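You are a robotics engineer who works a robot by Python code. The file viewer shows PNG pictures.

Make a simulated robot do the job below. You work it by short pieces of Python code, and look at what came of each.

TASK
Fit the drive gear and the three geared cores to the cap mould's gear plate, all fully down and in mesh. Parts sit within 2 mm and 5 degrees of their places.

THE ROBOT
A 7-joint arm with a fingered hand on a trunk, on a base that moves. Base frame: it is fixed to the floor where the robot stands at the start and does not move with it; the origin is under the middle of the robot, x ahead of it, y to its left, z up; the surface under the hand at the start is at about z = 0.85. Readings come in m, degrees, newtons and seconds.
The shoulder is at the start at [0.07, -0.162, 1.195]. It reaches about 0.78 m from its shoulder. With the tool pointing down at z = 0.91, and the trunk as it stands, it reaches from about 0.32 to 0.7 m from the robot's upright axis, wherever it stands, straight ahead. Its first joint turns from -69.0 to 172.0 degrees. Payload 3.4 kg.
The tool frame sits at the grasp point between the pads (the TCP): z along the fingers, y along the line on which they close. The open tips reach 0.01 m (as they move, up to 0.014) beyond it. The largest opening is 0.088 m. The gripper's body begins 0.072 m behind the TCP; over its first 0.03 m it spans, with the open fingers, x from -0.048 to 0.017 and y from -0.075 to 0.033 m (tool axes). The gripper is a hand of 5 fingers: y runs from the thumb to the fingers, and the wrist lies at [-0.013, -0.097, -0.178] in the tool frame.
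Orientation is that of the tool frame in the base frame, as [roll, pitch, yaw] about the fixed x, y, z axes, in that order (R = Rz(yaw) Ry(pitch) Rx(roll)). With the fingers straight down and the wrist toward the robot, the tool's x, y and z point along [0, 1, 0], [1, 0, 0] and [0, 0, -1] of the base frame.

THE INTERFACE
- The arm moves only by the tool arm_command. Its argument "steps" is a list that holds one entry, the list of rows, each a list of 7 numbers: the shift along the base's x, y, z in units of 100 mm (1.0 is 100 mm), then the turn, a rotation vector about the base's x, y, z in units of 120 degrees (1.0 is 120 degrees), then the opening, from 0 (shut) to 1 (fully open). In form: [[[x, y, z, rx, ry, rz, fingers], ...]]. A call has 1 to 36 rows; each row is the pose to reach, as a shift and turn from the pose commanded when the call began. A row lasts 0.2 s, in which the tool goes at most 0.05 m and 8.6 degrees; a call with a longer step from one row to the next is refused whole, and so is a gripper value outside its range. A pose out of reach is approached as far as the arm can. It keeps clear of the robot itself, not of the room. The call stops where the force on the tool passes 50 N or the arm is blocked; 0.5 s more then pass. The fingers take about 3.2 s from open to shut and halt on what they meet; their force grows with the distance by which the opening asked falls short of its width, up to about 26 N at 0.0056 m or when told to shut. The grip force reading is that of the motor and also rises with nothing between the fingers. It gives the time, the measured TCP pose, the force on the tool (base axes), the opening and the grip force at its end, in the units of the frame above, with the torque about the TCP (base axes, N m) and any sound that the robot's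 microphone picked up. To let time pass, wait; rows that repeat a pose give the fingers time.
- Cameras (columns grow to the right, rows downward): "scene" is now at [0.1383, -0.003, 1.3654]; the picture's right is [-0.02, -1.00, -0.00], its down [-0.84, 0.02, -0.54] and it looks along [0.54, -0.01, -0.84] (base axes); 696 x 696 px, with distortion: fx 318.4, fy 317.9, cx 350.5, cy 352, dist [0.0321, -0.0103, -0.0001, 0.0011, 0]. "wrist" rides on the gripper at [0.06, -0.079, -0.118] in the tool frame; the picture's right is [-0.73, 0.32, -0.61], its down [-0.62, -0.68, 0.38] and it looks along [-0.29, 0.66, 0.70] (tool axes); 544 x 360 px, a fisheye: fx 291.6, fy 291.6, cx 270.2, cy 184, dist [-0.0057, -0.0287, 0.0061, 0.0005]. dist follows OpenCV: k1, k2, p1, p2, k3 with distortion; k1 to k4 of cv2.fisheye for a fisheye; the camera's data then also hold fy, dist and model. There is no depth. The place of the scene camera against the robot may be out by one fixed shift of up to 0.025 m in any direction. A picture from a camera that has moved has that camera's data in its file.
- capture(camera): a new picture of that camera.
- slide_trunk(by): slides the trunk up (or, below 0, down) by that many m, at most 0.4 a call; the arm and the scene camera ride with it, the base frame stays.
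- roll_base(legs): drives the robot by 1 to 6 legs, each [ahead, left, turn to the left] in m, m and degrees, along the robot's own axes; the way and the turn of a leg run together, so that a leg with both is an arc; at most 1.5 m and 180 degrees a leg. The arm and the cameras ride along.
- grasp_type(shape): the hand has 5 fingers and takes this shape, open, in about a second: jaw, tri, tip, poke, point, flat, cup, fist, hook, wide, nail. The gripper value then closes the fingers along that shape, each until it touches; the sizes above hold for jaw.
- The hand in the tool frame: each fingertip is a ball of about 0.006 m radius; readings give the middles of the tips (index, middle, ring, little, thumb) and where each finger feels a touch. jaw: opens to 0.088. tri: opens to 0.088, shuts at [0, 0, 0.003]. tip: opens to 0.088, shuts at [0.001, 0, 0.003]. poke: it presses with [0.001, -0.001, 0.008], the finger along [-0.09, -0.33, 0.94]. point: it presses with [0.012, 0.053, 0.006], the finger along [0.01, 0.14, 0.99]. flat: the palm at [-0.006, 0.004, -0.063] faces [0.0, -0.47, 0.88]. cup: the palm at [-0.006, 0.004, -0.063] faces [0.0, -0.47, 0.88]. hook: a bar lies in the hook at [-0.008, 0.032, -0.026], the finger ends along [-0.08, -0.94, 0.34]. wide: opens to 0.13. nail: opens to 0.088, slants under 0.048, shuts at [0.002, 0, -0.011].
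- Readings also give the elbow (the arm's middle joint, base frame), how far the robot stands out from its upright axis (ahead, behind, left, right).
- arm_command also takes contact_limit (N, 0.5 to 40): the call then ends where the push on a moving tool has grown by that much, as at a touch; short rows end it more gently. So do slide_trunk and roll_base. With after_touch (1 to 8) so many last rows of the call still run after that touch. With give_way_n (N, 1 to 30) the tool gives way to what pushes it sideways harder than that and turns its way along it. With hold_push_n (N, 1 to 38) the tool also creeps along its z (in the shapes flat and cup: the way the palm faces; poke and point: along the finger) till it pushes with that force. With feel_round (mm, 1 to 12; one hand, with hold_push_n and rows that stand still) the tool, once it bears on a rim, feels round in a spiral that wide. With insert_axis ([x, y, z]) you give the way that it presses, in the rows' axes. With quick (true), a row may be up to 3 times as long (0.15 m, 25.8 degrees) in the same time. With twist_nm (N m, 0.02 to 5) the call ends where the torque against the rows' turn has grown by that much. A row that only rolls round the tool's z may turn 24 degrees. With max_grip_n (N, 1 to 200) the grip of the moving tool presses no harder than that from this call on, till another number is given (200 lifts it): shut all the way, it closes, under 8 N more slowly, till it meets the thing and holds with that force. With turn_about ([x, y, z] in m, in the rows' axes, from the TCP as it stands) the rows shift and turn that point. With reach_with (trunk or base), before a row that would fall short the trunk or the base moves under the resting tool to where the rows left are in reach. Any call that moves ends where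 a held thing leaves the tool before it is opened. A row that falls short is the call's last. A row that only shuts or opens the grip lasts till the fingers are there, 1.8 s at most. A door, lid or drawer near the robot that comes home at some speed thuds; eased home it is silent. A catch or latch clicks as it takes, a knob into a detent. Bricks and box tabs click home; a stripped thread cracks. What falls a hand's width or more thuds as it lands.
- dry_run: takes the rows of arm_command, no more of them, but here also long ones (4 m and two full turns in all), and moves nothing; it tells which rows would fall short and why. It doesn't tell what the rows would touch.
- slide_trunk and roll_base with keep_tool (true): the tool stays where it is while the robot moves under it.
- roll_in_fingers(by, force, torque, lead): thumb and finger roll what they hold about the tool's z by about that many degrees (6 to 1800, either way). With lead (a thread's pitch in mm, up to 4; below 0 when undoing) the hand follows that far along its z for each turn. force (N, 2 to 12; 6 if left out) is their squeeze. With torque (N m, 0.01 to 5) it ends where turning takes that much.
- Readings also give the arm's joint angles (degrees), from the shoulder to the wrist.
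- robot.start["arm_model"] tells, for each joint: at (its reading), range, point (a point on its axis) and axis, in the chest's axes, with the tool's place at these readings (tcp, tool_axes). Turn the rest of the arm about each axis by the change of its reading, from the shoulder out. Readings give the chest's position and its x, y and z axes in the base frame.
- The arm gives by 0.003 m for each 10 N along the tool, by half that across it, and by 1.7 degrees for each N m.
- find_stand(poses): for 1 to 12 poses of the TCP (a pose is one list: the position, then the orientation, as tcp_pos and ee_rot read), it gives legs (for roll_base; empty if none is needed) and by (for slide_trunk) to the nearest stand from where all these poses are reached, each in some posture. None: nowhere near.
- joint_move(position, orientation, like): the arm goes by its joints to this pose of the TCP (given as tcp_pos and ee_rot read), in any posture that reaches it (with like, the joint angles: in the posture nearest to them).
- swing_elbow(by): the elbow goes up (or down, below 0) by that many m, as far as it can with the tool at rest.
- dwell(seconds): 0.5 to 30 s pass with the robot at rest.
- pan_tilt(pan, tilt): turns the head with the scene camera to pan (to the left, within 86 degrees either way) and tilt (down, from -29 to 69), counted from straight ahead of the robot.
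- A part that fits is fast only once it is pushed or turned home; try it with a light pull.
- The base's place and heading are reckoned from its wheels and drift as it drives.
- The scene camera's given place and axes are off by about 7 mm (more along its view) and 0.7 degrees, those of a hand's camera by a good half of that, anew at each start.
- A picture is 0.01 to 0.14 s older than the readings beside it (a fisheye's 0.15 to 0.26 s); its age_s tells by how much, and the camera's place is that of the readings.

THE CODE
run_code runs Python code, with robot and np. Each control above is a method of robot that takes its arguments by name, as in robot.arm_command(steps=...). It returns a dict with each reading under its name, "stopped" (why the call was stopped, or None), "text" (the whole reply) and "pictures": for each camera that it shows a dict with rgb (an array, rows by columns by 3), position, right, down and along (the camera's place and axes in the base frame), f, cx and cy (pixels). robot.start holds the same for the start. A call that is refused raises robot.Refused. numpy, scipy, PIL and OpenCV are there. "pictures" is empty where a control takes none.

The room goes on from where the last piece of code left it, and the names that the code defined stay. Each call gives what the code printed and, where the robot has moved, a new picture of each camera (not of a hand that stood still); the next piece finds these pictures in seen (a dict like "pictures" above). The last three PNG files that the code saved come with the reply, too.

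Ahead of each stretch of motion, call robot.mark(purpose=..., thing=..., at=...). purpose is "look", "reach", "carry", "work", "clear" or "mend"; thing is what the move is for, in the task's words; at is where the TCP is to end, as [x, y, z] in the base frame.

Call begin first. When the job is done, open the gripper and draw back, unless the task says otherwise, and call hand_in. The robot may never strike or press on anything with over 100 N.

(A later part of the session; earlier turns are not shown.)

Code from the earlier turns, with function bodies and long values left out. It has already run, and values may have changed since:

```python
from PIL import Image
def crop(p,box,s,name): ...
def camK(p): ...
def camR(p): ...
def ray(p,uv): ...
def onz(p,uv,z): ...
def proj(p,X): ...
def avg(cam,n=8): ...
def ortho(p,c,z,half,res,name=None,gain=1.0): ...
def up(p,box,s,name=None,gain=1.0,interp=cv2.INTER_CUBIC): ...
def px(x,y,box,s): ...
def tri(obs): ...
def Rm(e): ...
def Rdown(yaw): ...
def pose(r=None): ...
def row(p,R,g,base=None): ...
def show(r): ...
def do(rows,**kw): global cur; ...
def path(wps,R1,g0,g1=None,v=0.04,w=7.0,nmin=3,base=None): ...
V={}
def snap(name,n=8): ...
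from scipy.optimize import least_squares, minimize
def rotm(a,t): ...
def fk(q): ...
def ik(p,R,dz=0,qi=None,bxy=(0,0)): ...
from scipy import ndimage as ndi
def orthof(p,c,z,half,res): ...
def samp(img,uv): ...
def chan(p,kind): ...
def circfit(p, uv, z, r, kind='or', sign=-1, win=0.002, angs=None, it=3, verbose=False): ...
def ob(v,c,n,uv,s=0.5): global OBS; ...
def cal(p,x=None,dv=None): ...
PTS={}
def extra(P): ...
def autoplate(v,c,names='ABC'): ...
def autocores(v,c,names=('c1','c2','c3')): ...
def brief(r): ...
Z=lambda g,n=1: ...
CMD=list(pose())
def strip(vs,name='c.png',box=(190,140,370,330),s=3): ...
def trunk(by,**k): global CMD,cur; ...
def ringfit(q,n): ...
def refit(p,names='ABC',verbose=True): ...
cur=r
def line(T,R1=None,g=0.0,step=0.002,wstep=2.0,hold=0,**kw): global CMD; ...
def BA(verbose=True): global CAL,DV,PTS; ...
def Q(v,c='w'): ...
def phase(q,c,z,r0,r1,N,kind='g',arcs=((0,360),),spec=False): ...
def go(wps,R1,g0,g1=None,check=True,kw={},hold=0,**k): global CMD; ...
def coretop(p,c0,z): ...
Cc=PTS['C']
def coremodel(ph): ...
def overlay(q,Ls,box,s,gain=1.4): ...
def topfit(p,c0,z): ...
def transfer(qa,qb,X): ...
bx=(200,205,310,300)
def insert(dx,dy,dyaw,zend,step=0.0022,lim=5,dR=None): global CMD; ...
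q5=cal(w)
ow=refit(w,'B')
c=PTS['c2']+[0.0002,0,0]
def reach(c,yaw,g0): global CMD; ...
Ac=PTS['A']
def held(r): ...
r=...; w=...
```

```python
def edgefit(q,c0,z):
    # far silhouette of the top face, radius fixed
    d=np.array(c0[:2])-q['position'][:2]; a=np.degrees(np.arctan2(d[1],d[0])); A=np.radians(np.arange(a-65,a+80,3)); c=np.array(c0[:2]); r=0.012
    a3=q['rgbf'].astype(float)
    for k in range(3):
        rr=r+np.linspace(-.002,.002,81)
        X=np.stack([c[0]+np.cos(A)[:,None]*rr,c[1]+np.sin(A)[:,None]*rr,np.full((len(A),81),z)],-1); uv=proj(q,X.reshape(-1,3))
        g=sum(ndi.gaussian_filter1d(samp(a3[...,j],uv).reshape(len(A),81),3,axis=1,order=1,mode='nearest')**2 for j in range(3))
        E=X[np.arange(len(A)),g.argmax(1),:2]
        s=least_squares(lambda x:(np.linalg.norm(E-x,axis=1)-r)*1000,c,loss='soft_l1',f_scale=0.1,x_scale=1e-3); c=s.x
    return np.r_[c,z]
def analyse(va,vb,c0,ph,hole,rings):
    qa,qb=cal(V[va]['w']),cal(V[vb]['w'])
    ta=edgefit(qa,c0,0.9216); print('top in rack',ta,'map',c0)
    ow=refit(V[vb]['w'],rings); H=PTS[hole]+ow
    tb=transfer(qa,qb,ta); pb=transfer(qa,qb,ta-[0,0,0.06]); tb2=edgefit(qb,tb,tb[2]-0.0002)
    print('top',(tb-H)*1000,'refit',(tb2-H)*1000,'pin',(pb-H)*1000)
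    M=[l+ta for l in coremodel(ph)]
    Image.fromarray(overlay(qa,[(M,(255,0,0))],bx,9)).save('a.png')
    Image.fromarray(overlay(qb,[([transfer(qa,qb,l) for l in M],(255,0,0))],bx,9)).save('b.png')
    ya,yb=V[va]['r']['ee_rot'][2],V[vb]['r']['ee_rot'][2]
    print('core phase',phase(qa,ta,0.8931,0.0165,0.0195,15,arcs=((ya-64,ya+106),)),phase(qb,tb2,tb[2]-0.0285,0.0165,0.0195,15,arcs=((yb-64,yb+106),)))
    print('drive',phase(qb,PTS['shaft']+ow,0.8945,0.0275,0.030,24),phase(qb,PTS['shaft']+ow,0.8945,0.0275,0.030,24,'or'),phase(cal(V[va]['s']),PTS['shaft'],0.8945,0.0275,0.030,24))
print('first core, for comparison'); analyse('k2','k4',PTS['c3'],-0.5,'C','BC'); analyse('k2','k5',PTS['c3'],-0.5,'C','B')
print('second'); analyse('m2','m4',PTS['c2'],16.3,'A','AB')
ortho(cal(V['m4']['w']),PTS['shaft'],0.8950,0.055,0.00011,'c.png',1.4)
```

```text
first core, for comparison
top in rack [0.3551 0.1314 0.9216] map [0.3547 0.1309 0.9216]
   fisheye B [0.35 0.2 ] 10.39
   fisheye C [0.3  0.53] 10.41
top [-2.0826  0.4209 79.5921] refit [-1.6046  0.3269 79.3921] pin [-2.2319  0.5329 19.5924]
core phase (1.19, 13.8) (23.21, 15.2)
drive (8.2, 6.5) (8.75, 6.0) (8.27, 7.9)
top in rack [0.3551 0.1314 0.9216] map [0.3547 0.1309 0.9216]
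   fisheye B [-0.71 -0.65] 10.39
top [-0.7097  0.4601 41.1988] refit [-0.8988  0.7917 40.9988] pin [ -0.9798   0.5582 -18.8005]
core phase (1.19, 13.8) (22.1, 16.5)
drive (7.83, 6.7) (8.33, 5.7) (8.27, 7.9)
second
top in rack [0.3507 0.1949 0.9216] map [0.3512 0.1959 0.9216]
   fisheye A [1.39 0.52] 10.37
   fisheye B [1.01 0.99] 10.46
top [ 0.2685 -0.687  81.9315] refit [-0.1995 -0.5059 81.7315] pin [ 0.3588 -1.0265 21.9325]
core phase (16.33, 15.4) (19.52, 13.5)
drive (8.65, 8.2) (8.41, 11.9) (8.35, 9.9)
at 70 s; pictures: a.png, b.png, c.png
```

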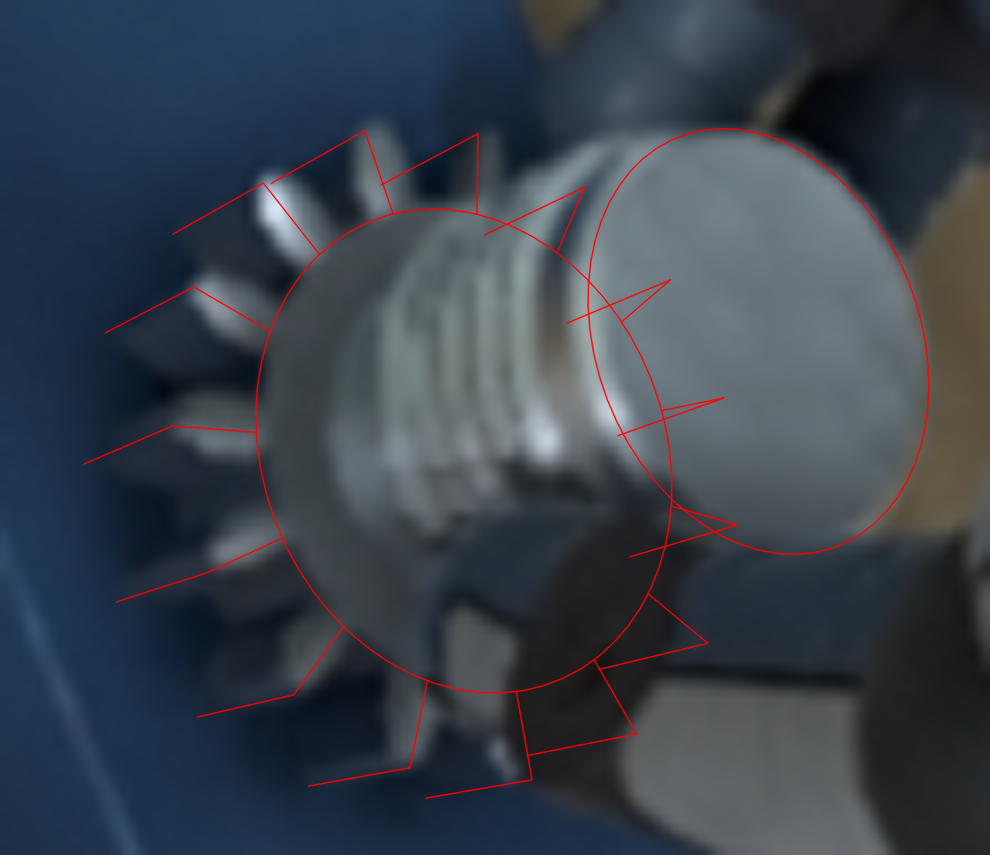

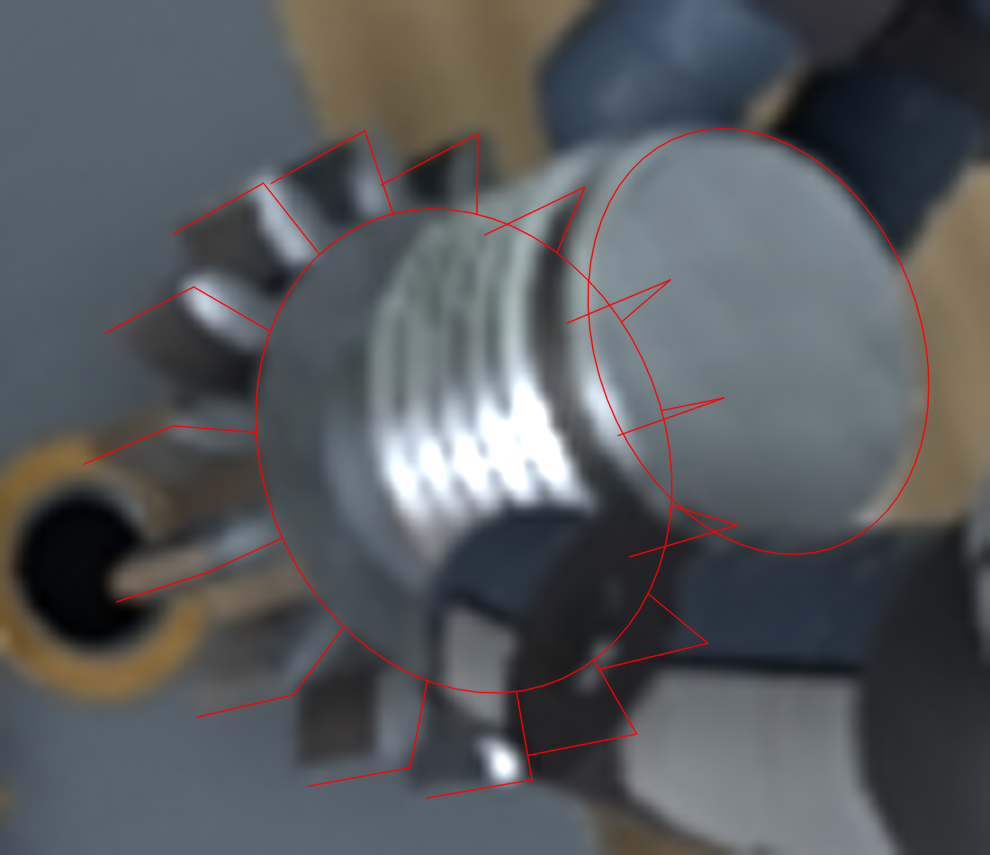

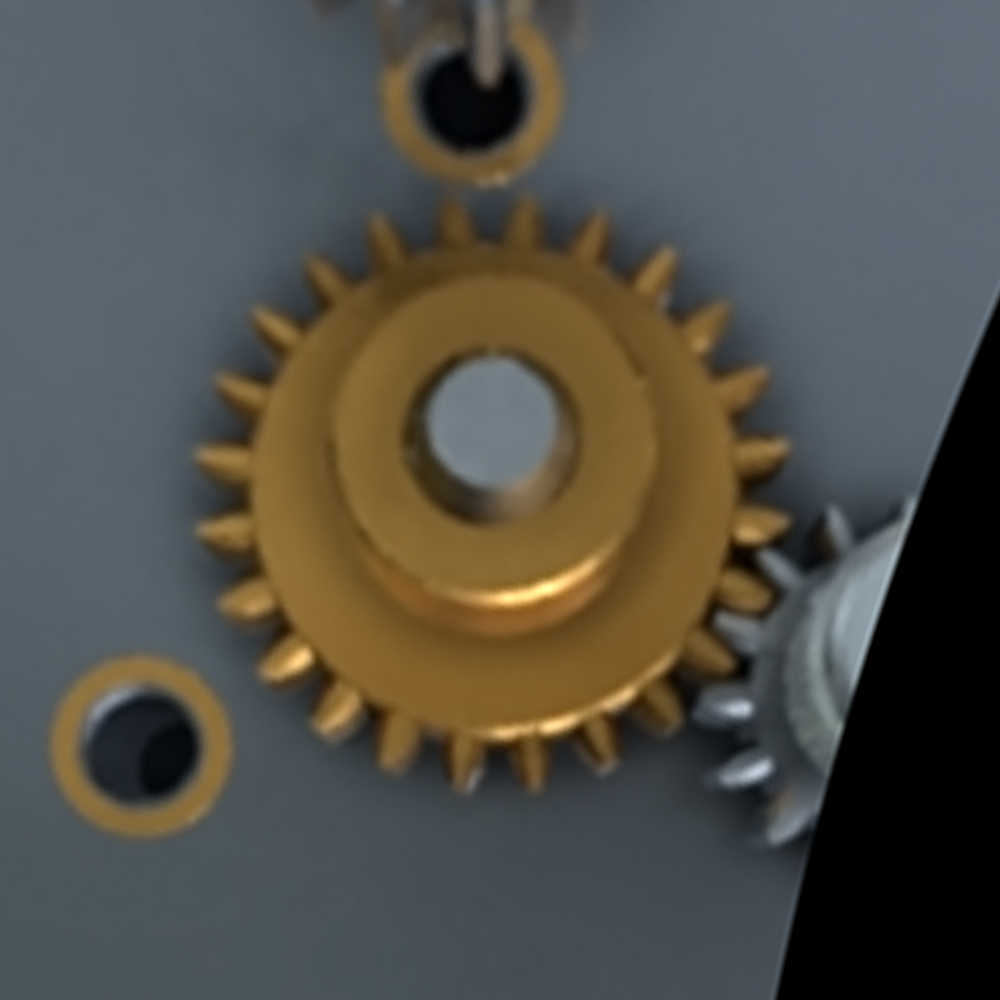

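```python
r=insert(-0.0002,0.0007,-0.5,0.9140)
w,s=snap('m5',6)
ow=refit(w,'B')
Image.fromarray(overlay(cal(w),[([l+Ac+ow+[0,0,0.0405] for l in coremodel(19)],(255,0,0))],bx,9)).save('b.png')
up(w,(110,170,330,360),5,'a.png',1.4)
```

```text
clock: 74.5
tcp_pos: [0.3952, -0.071, 0.9149]
ee_rot: [-179.7, -0.2, 131.8]
force: [0.2, -2.3, 2.9]
mean force: [-0.23, -1.29, 1.52]
moment: [-0.03, 0.0, 0.01]
opening: 0.0185
gripper_force: 10.7
shape: tri
fingertips: [[0.0069, 0.014, 0.0028], [-0.0069, 0.0152, 0.003], [-0.0206, -0.0031, -0.0555], [-0.0308, -0.0039, -0.0591], [0.0001, -0.0171, 0.0027]]
touch: [[0.0054, 0.0106, 0.0034], [-0.0063, 0.0116, 0.0027], -, -, [0.0014, -0.0143, 0.0025]]
joint angles: [61.9, 45.4, -110.3, 113.3, 16.5, -39.5, 61.8]
joints allow a turn about the tool's z of: [40.0, -40.0]
cmd [ 0.3959 -0.0714  0.914 ] err mm [-0.7  0.4  0.9]
   fisheye B [-0.44 -0.25] 10.39
at 75 s; pictures: scene, wrist, b.png, a.png
```

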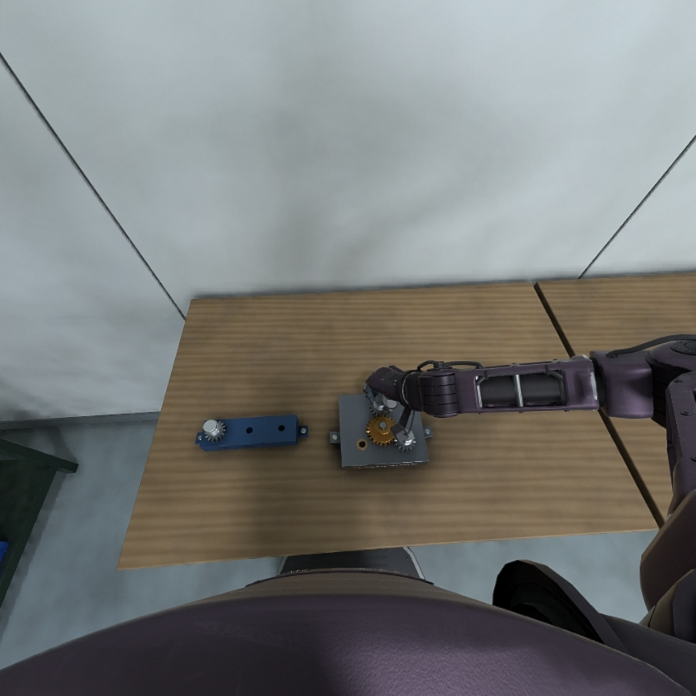

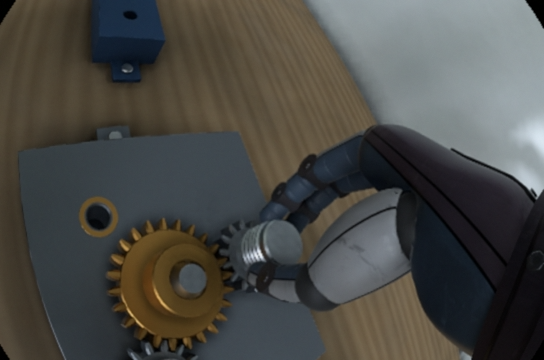

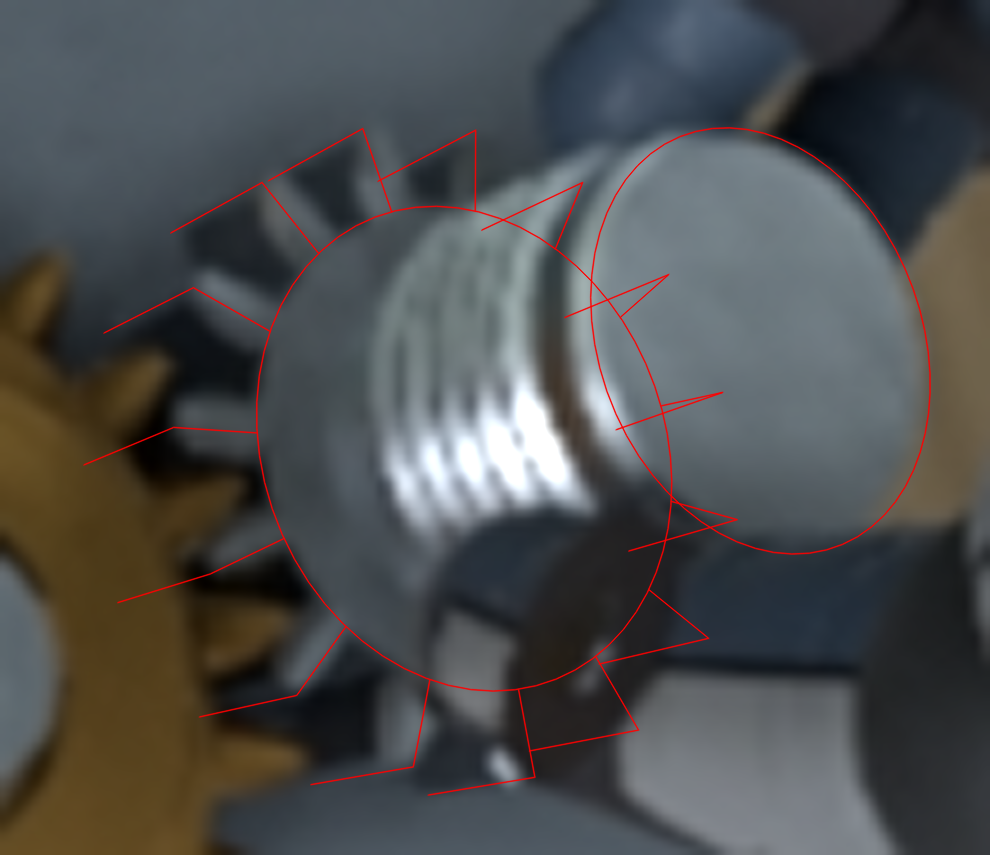

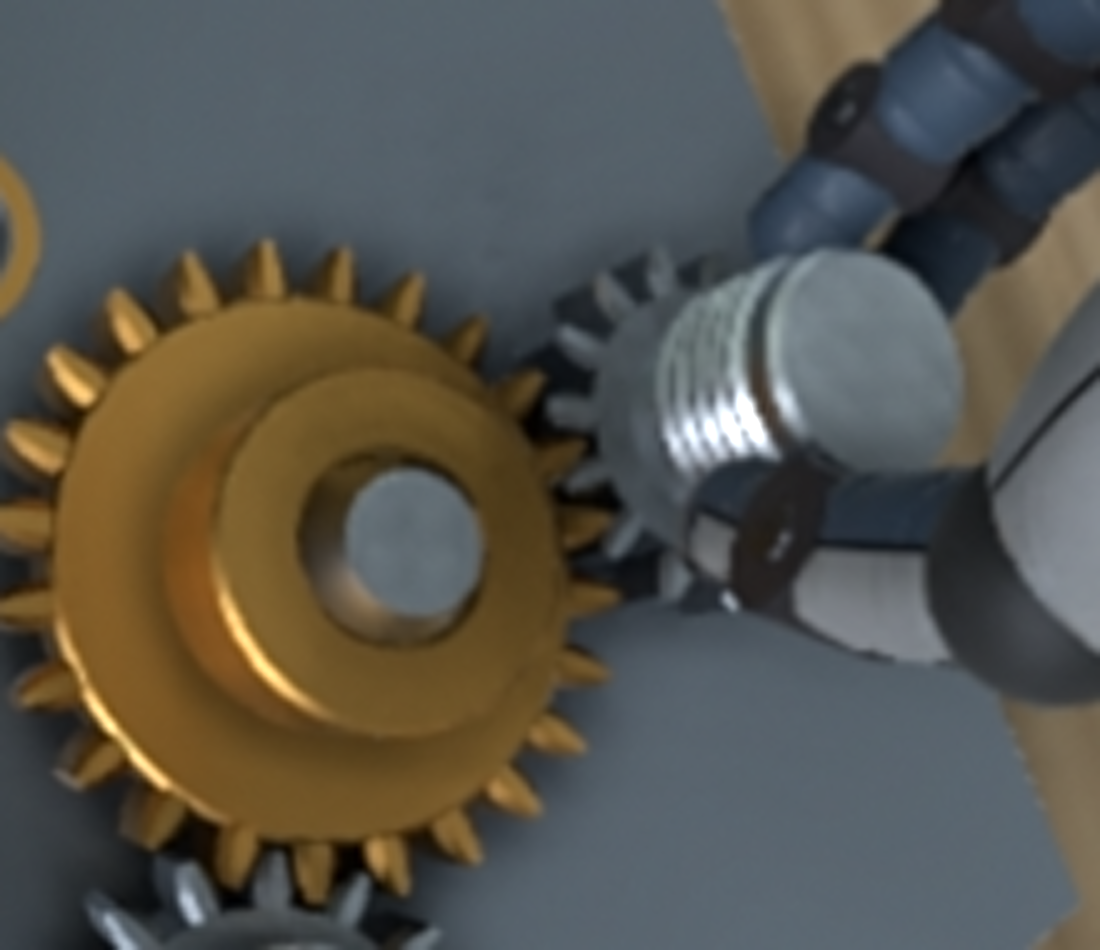

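```python
robot.mark(purpose='clear',thing='second geared core',at=[0.396,-0.0714,0.955])
r=do(Z(0.40,1)); brief(r)
q=cal(V['m2']['w']); circfit(q,proj(q,PTS['c1'])[0],0.9216,0.012,'g',win=0.0015,verbose=True)
c=np.array([0.3474,0.2600,0.9216])
if r['opening']>0.032:
    robot.mark(purpose='reach',thing='third geared core',at=[c[0],c[1],0.9135])
    r=reach(c,130,0.40)
    if r:
        w,s=snap('n1',4); strip(('m1','n1'),s=4,box=(160,160,360,350))
        up(s,(350,385,440,480),10,'b.png',1.4)
```

```text
clock: 76.9
tcp_pos: [0.3949, -0.0709, 0.9153]
ee_rot: [-179.6, -0.2, 131.9]
force: [0.6, 0.4, -0.1]
mean force: [-0.35, 0.05, -0.15]
moment: [0.02, -0.01, 0.01]
opening: 0.0345
gripper_force: 0.1
shape: tri
fingertips: [[0.0076, 0.0234, 0.0029], [-0.0067, 0.0232, 0.0045], [-0.0216, -0.0058, -0.047], [-0.0305, -0.0079, -0.0521], [0.0002, -0.0257, 0.0025]]
joint angles: [61.9, 45.6, -110.3, 113.4, 16.5, -39.5, 61.8]
joints allow a turn about the tool's z of: [40.0, -40.0]
c [0.3476 0.2599] r 11.85 rms 0.61
clock: 81.5
tcp_pos: [0.3489, 0.2603, 0.9151]
ee_rot: [-179.9, -0.2, 130.0]
force: [0.2, -0.6, -0.8]
moment: [0.01, -0.01, -0.01]
opening: 0.0394
gripper_force: 0.1
shape: tri
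fingertips: [[0.0067, 0.0245, 0.0028], [-0.0071, 0.026, 0.0017], [-0.0216, -0.0058, -0.047], [-0.0305, -0.0079, -0.0521], [0.0001, -0.0257, 0.002]]
joint angles: [43.2, -11.7, -93.5, 77.6, 12.7, -65.8, 59.7]
joints allow a turn about the tool's z of: [10.0, -50.0]
cmd [0.3474 0.26   0.9135] err mm [1.5 0.3 1.6]
at 81 s; pictures: scene, wrist, c.png, b.png
```

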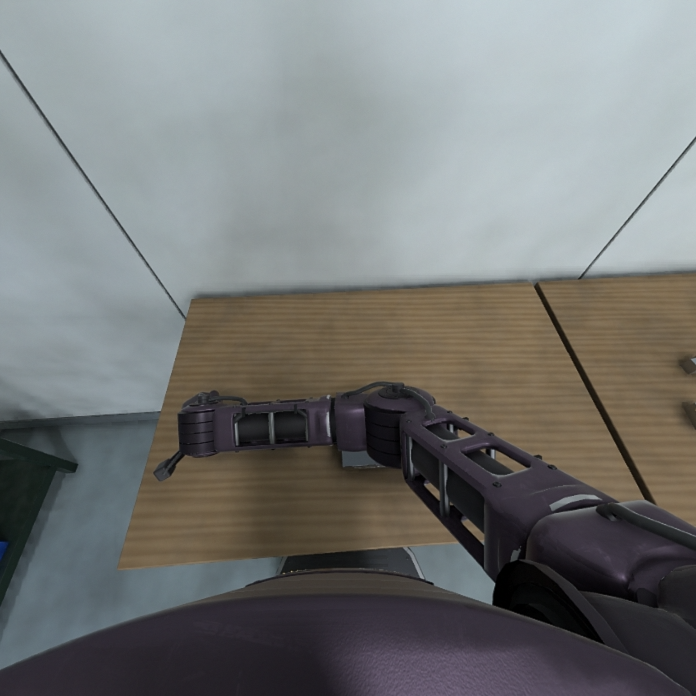

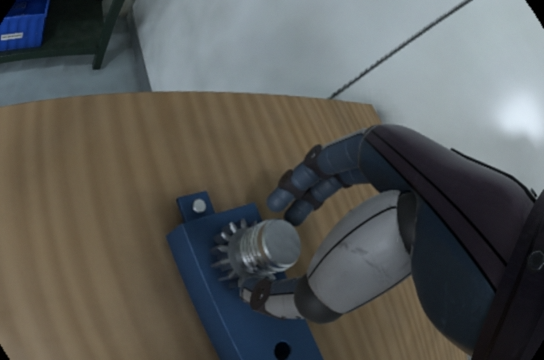

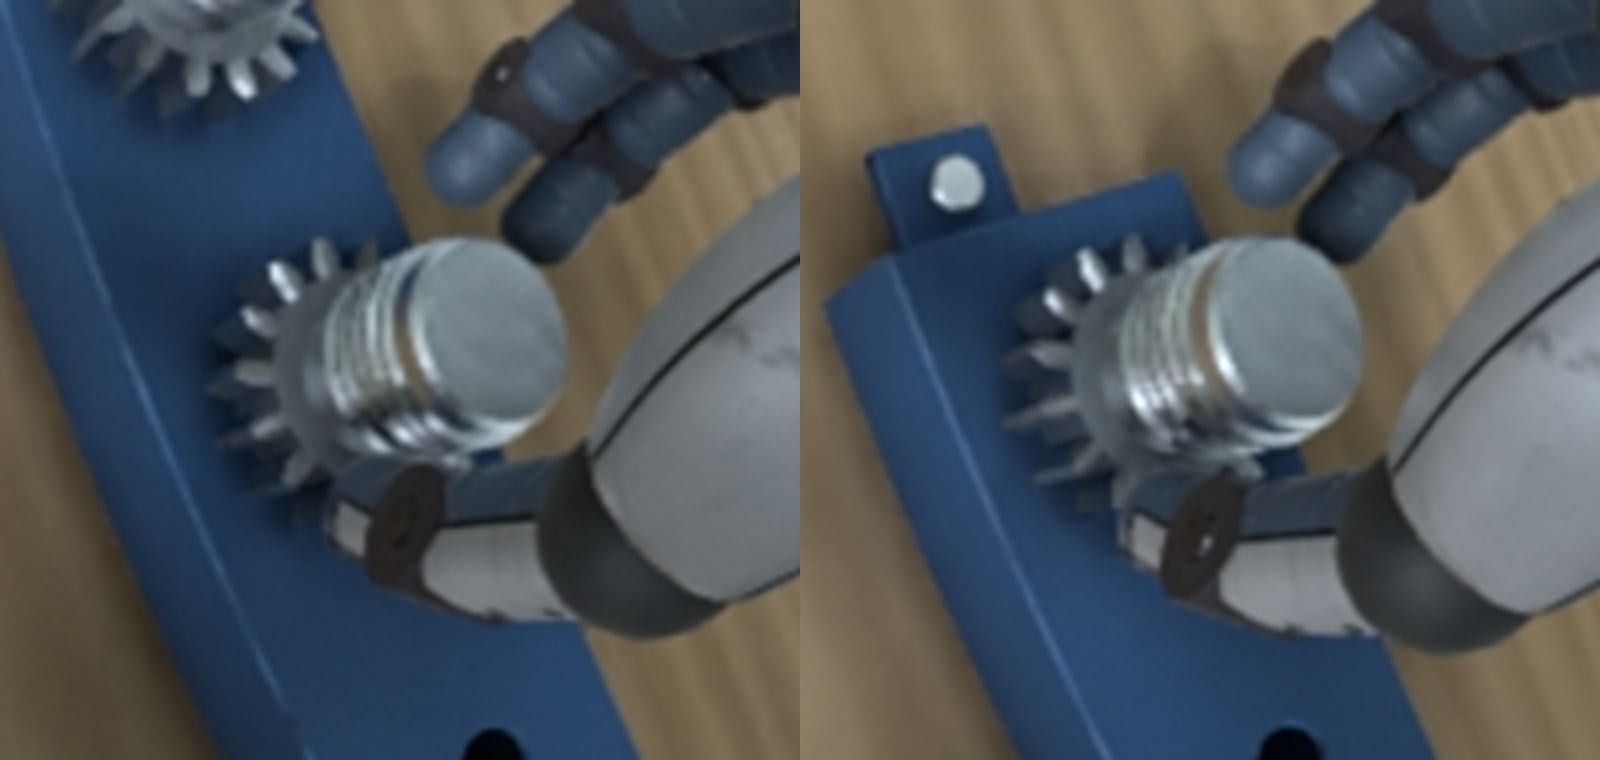

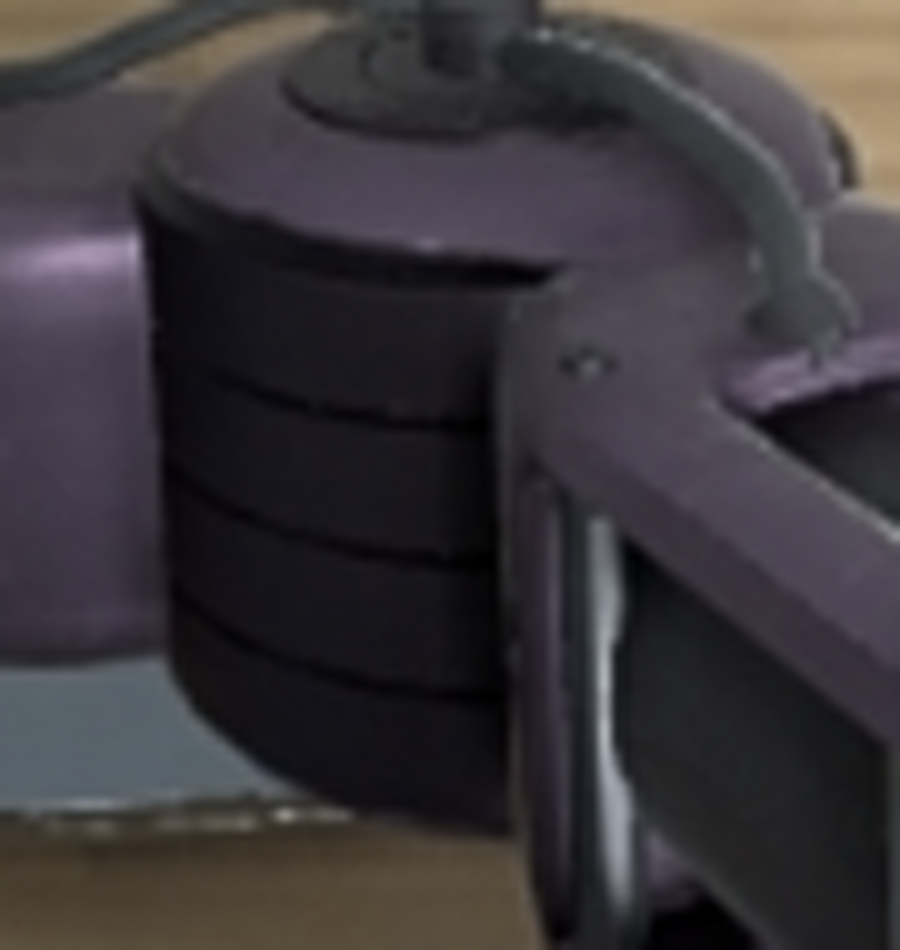

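```python
print(cur['elbow'])
d=robot.dry_run(steps=[[[0,0,0.05*k,0,0,0,0] for k in range(1,9)]]); print(d['text'].split('\n')[0])
if 'every row' in d['text']:
  r=do(Z(0.0,3),max_grip_n=11); brief(r)
  w,s=snap('n2',6)
  Bc=PTS['B']
  if held(r):
    robot.mark(purpose='carry',thing='third geared core',at=[*Bc[:2],0.915])
    r=line(CMD[0]+[0,0,0.04],step=0.005,contact_limit=9)
    snap('n3',3)
    if held(r):
        r=go([[0.340,0.19,0.964],[Bc[0]+0.004,0.03,0.964],[Bc[0]+0.0008,Bc[1]+0.0005,0.956]],Rdown(139),0.0,hold=2,v=0.028)
        if r:
            w,s=snap('n4',8); refit(w,'B')
            strip(('n2','n4'),s=4,box=(160,160,360,350))
            analyse('n2','n4',PTS['c1'],9.7,'B','B')
```

```text
[0.272, -0.0731, 1.1271]
every row is in reach
clock: 83.5
tcp_pos: [0.3495, 0.2618, 0.9129]
ee_rot: [-179.9, -0.1, 130.0]
force: [1.4, 1.7, -0.1]
mean force: [0.75, 0.74, 0.0]
moment: [0.02, -0.01, -0.02]
opening: 0.0217
gripper_force: 8.1
shape: tri
fingertips: [[0.0066, 0.0164, 0.0023], [-0.007, 0.0155, 0.0028], [-0.0213, -0.0064, -0.0526], [-0.0303, -0.006, -0.0574], [0.0004, -0.0181, 0.0021]]
touch: [[0.0065, 0.0123, 0.0025], [-0.0059, 0.0123, 0.0033], -, -, [0.0002, -0.013, 0.0018]]
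joint angles: [43.1, -11.5, -93.5, 77.9, 12.5, -65.9, 59.7]
joints allow a turn about the tool's z of: [10.0, -50.0]
clock: 85.7
tcp_pos: [0.3483, 0.2587, 0.9546]
ee_rot: [-179.9, -0.2, 130.0]
force: [1.0, 0.3, -2.7]
moment: [0.0, 0.01, -0.03]
opening: 0.0188
gripper_force: 10.6
shape: tri
fingertips: [[0.0079, 0.0145, 0.0037], [-0.0073, 0.0151, 0.0035], [-0.0222, -0.004, -0.0548], [-0.0308, -0.0041, -0.0591], [0.0004, -0.0181, 0.0021]]
touch: [[0.0064, 0.0109, 0.0037], [-0.0046, 0.0105, 0.0041], -, -, [-0.0002, -0.0145, 0.0026]]
joint angles: [45.6, -10.8, -90.7, 85.2, 15.1, -72.9, 58.6]
joints allow a turn about the tool's z of: [10.0, -90.0]
cmd [0.3474 0.26   0.9535] err mm [ 0.9 -1.3  1.1]
clock: 89.7
tcp_pos: [0.3226, -0.0349, 0.9574]
ee_rot: [179.9, -0.1, 138.9]
force: [0.6, -0.2, -2.5]
mean force: [0.27, -0.07, -2.25]
moment: [0.04, -0.01, 0.0]
opening: 0.0194
gripper_force: 11.3
shape: tri
fingertips: [[0.0079, 0.0145, 0.0037], [-0.008, 0.0136, 0.0029], [-0.0222, -0.004, -0.0548], [-0.0308, -0.0041, -0.0591], [0.0004, -0.0181, 0.0021]]
touch: [[0.0059, 0.0113, 0.0027], [-0.0058, 0.0106, 0.0028], -, -, [-0.0001, -0.0138, 0.0023]]
joint angles: [47.0, 47.5, -94.6, 131.0, 16.8, -55.8, 48.8]
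joints allow a turn about the tool's z of: [20.0, -50.0]
cmd [ 0.32   -0.0332  0.956 ] err mm [ 2.6 -1.7  1.4]
   fisheye B [-0.04  0.1 ] 10.19
top in rack [0.3471 0.2602 0.9216] map [0.3476 0.2607 0.9216]
   fisheye B [-0.04  0.1 ] 10.19
top [ 0.0183 -1.6061 81.2268] refit [-0.6005 -2.1957 81.0268] pin [ 0.2365 -1.4483 21.2274]
core phase (10.03, 16.2) (19.2, 10.7)
drive (9.06, 5.9) (8.76, 4.8) (13.61, 0.1)
at 90 s; pictures: scene, wrist, c.png, a.png, b.png
```

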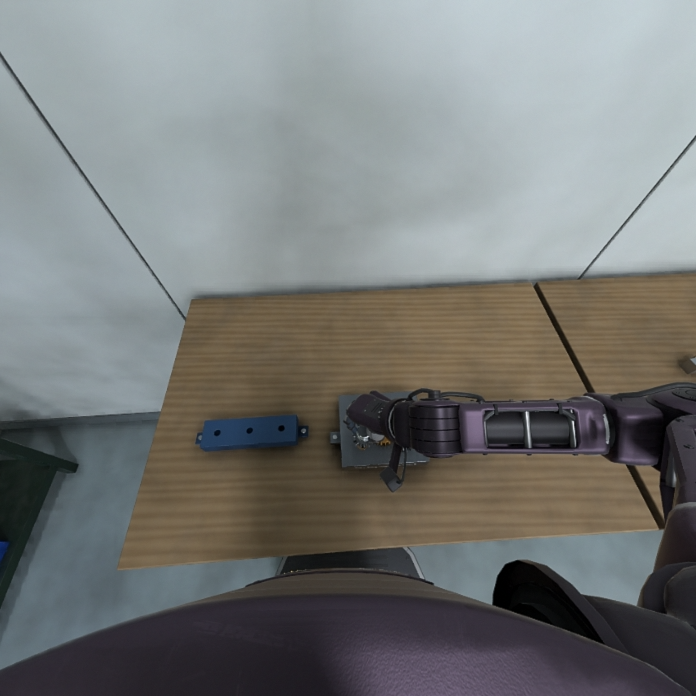

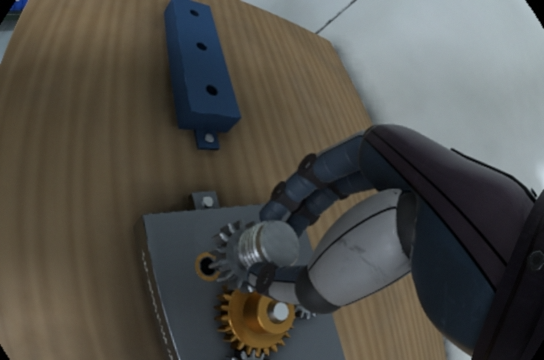

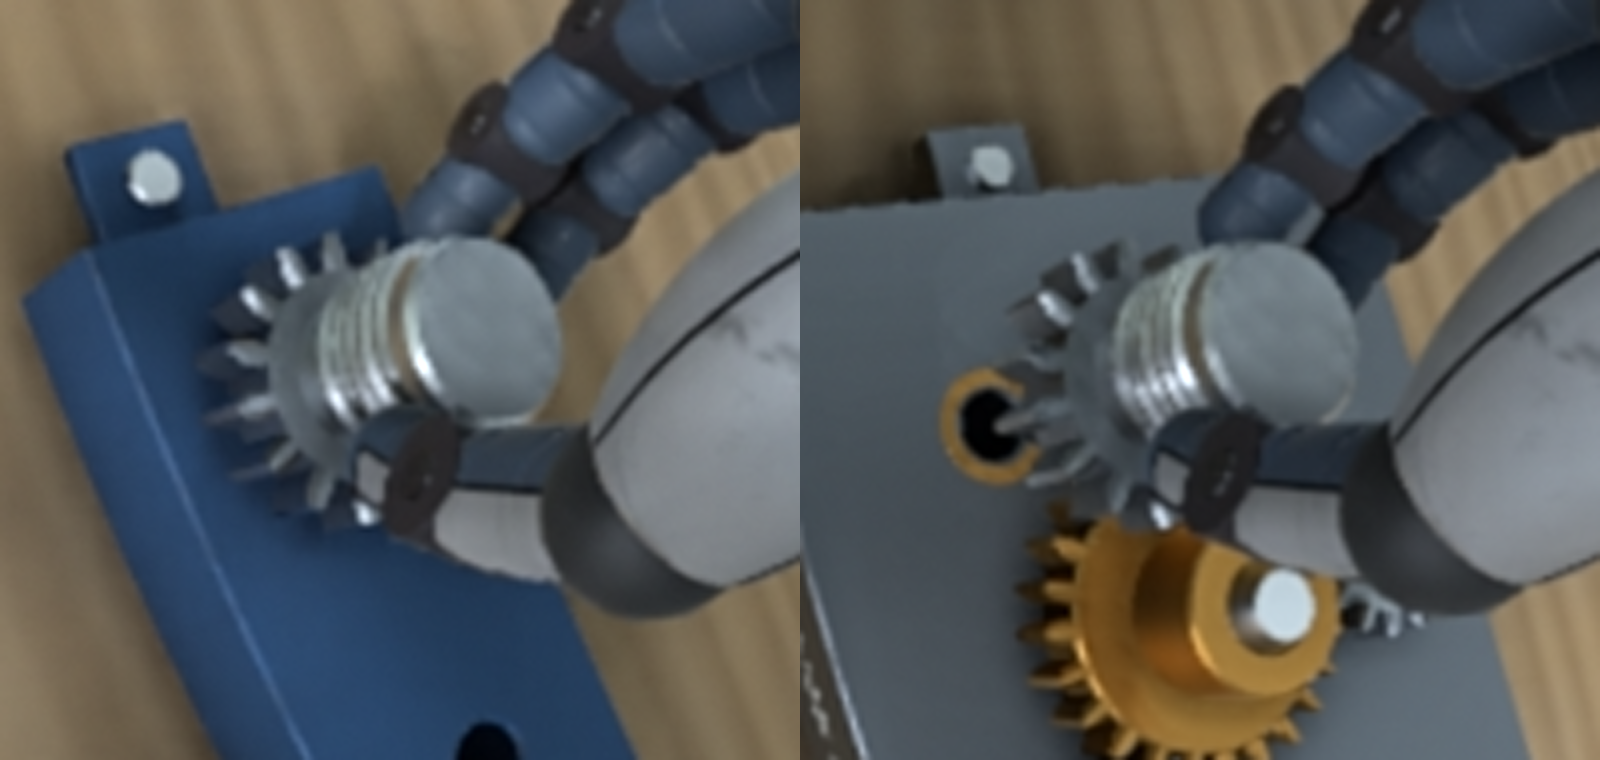

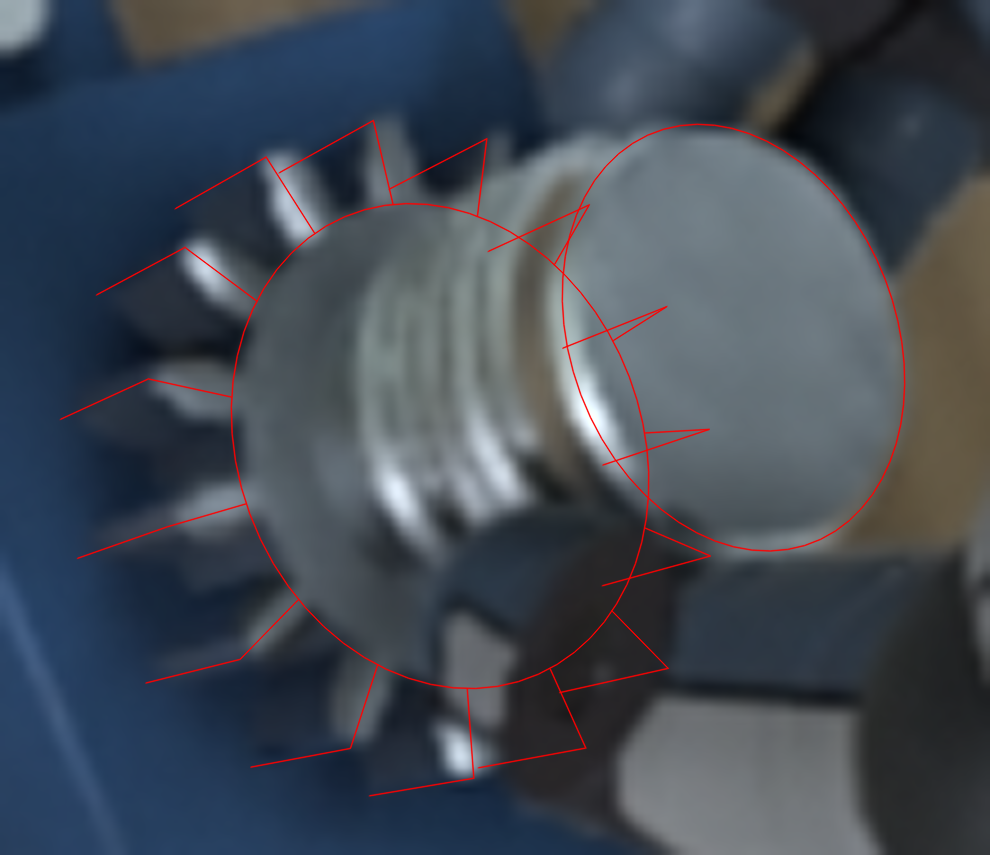

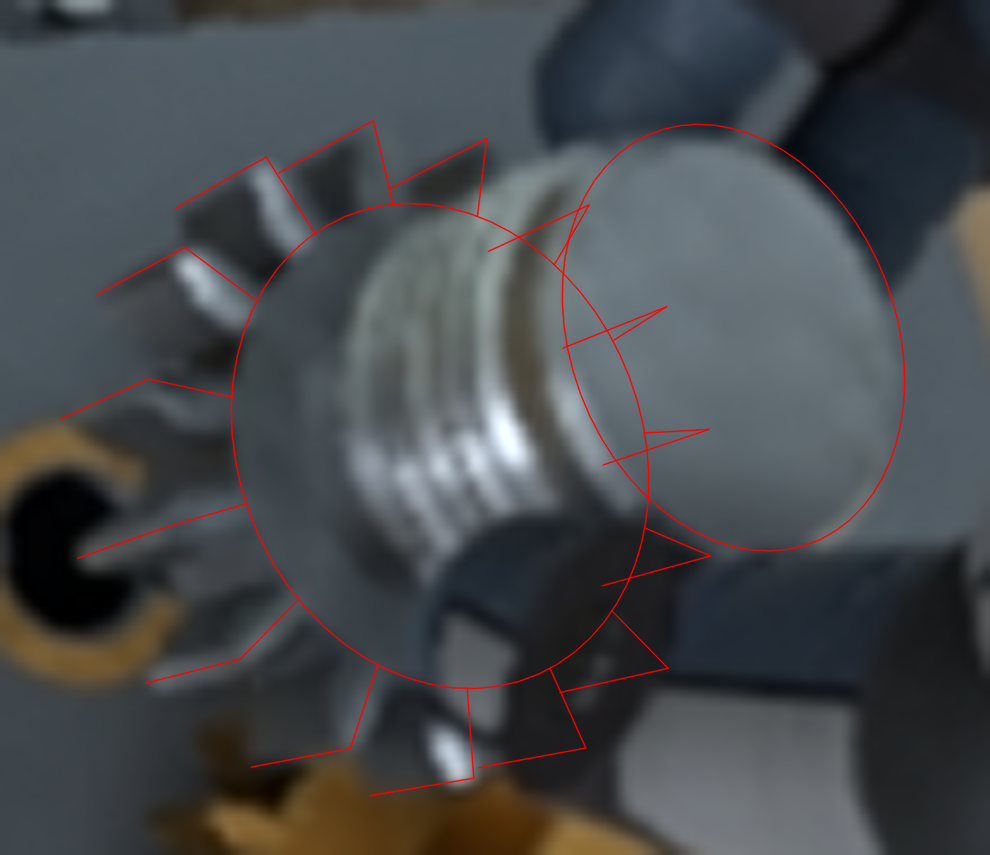

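```python
r=insert(0.0003,0.0021,-0.5,0.9142)
w,s=snap('n5',6)
q=cal(w)
uv,c_,rad=circfit(q,proj(q,PTS['shaft'])[0],PTS['shaft'][2],0.0062,'or',1,win=0.002,verbose=True)
Image.fromarray(overlay(q,[([l+Bc+[0,0,0.0405] for l in coremodel(19)],(255,0,0))],bx,9)).save('b.png')
up(w,(150,190,350,360),5,'a.png',1.4)
```

```text
clock: 92.3
tcp_pos: [0.3216, -0.0299, 0.9401]
ee_rot: [179.9, -0.2, 138.3]
force: [0.6, -0.3, -2.3]
moment: [0.0, 0.04, 0.02]
opening: 0.0195
gripper_force: 10.9
shape: tri
fingertips: [[0.0081, 0.014, 0.0025], [-0.008, 0.0136, 0.0029], [-0.0222, -0.004, -0.0548], [-0.0308, -0.0041, -0.0591], [0.0004, -0.0181, 0.0021]]
touch: [[0.0059, 0.0104, 0.0032], [-0.0059, 0.0104, 0.0022], -, -, [0.0008, -0.0133, 0.0021]]
joint angles: [45.8, 46.0, -96.1, 128.0, 14.0, -54.2, 50.5]
joints allow a turn about the tool's z of: [30.0, -50.0]
stopped in row 10: the force on the tool changed by as much as was asked; the commanded pose now lies on the row's line, as far along as the tool got
cmd [ 0.3216 -0.0299  0.9401] err mm [0. 0. 0.]
c [ 0.3475 -0.0754] r 6.19 rms 0.26
at 92 s; pictures: scene, wrist, b.png, a.png
```

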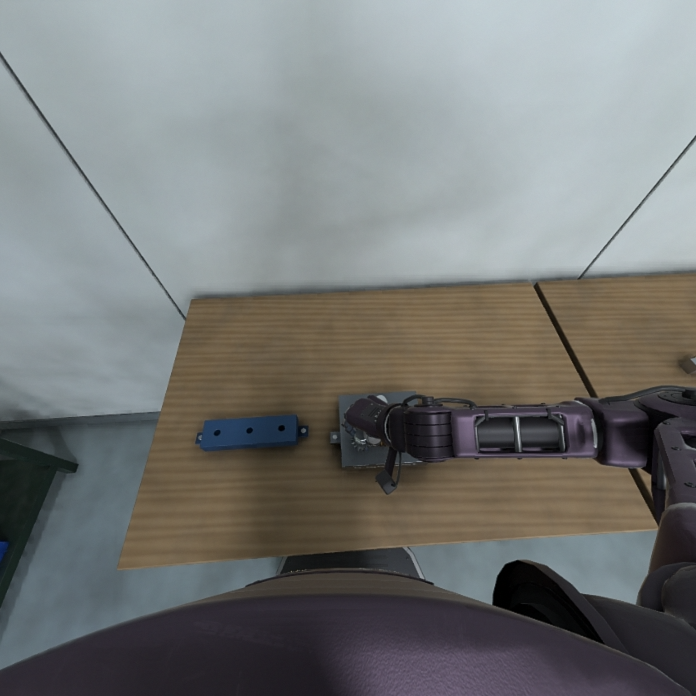

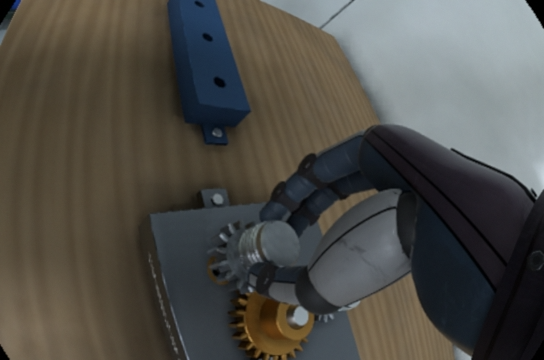

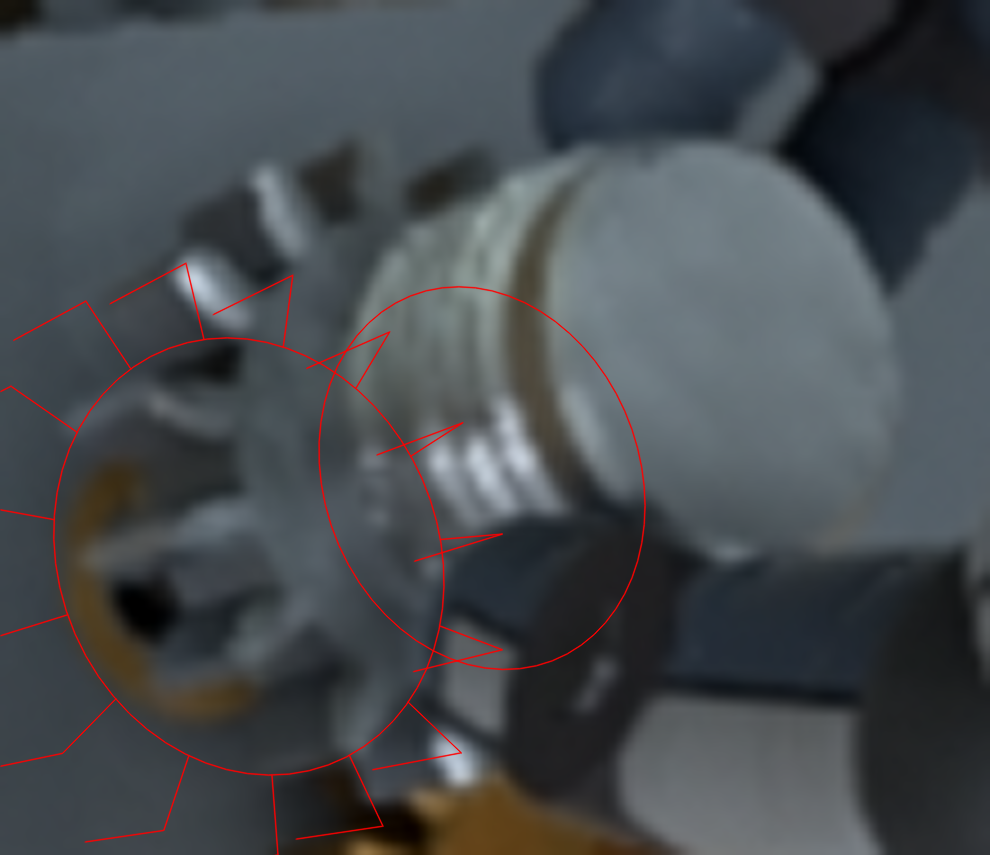

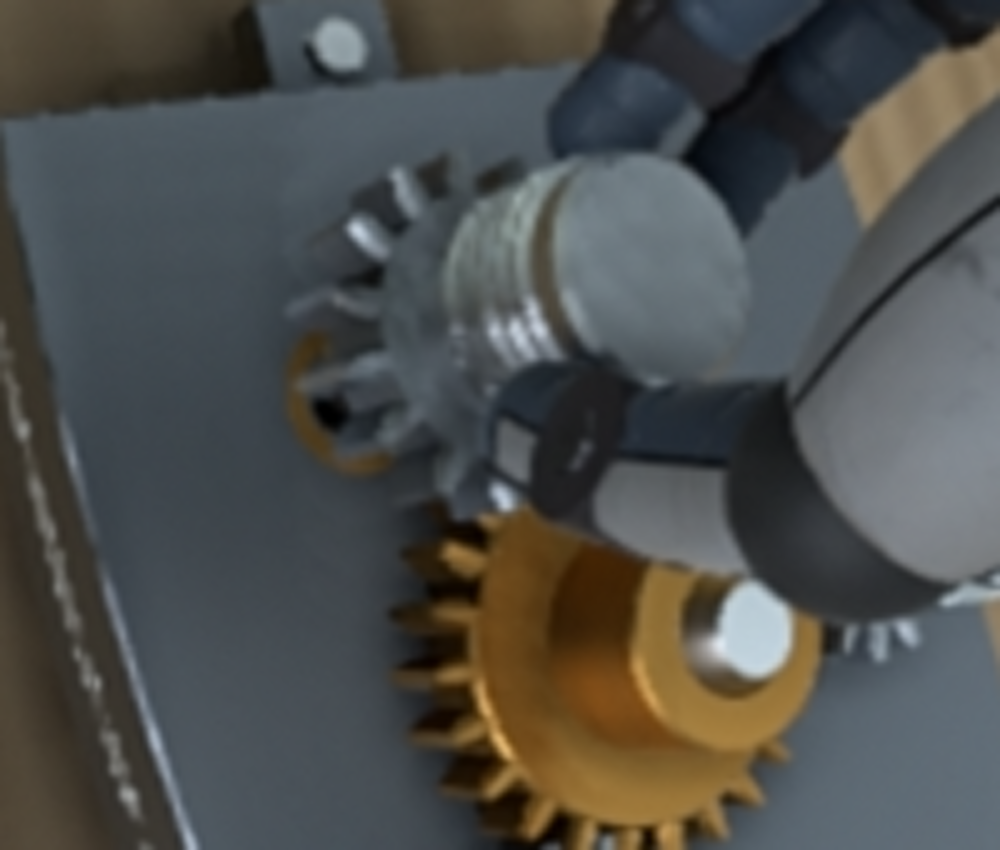

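```python
for v in ('k2','k4','k5','m2','m4','m5','n2','n4','n5'):
    p0,R0=pose(V[v]['r']); w=V[v]['w']
    print(v,p0,R0.inv().apply(w['position']-p0))
def campose(v,feats):
    q=cal(V[v]['w'])
    def f(x):
        qq=cal(V[v]['w'],None,x); return np.r_[np.concatenate([(proj(qq,PTS[n])[0]-uv)/sg for n,uv,sg in feats]),x[:3]/1.0,x[3:]/0.15]
    s_=least_squares(f,np.zeros(6)); print(v,'dv',s_.x.round(2),'res',s_.fun[:-6].round(1)); return cal(V[v]['w'],None,s_.x)
QQ={}
for v in ('n4','n5'):
    q=cal(V[v]['w'])
    sh=circfit(q,proj(q,PTS['shaft'])[0],PTS['shaft'][2],0.0062,'g',-1,win=0.002,verbose=True)[0]
    ps=circfit(q,proj(q,PTS['pscrew'])[0],PTS['pscrew'][2],0.0045,'g',-1,win=0.002,verbose=True)[0]
    rb=circfit(q,proj(q,PTS['B'])[0],PTS['B'][2],0.0104,'or',-1,win=0.0018,angs=np.arange(110,275,4),verbose=True)[0]
    QQ[v]=campose(v,[('shaft',sh,0.4),('pscrew',ps,0.5),('B',rb,0.4)])
qa=cal(V['n2']['w']); ta=edgefit(qa,PTS['c1'],0.9216)
for v in QQ:
    tb=transfer(qa,QQ[v],ta); t2=edgefit(QQ[v],tb,tb[2]-0.0002); print(v,(tb-Bc)*1000,(t2-Bc)*1000)
A_=np.radians(np.arange(0,361,6)); circ=lambda c,r:np.c_[c[0]+r*np.cos(A_),c[1]+r*np.sin(A_),0*A_+c[2]]
Image.fromarray(overlay(QQ['n5'],[([l+t2 for l in coremodel(19)],(255,0,0)),([circ(Bc,0.0104),circ(Bc,0.0062)],(0,255,0)),([circ(t2-[0,0,0.0645],0.006)],(255,255,0))],(195,210,305,305),9,1.8)).save('a.png')
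ortho(QQ['n5'],Bc,Bc[2],0.02,0.00005,'b.png',2.2)
```

```text
k2 [0.356  0.13   0.9122] [ 0.0608 -0.0779 -0.1165]
k4 [ 0.3229 -0.1182  0.9543] [ 0.0601 -0.0782 -0.1162]
k5 [ 0.325  -0.1188  0.9144] [ 0.0608 -0.0799 -0.1176]
m2 [0.3528 0.1962 0.9131] [ 0.0617 -0.08   -0.1166]
m4 [ 0.3973 -0.07    0.9561] [ 0.0607 -0.0794 -0.1176]
m5 [ 0.3952 -0.071   0.9149] [ 0.0608 -0.079  -0.1173]
n2 [0.3495 0.2618 0.9129] [ 0.0605 -0.0798 -0.1176]
n4 [ 0.3226 -0.0349  0.9574] [ 0.0626 -0.0795 -0.1163]
n5 [ 0.3216 -0.0299  0.9401] [ 0.0607 -0.079  -0.1173]
c [ 0.3464 -0.0747] r 6.19 rms 0.17
c [0.3408 0.0222] r 4.49 rms 0.32
c [ 0.3195 -0.0336] r 10.37 rms 0.05
n4 dv [-0.28 -0.12  0.1   0.01  0.02  0.01] res [-0.1  0.1 -0.2 -0.6  0.3  0.4]
c [ 0.3477 -0.0753] r 6.21 rms 0.35
c [0.3417 0.0223] r 4.5 rms 0.17
c [ 0.3206 -0.0338] r 10.51 rms 0.13
n5 dv [-0.7   0.14 -0.61  0.02  0.06  0.01] res [-0.3 -0.2  0.1 -0.4 -0.   0.5]
n4 [-0.3266 -1.5836 81.3085] [-0.9483 -2.1711 81.1085]
n5 [-0.1174  2.9734 64.22  ] [-0.5958  2.4862 64.02  ]
at 92 s; pictures: a.png, b.png
```

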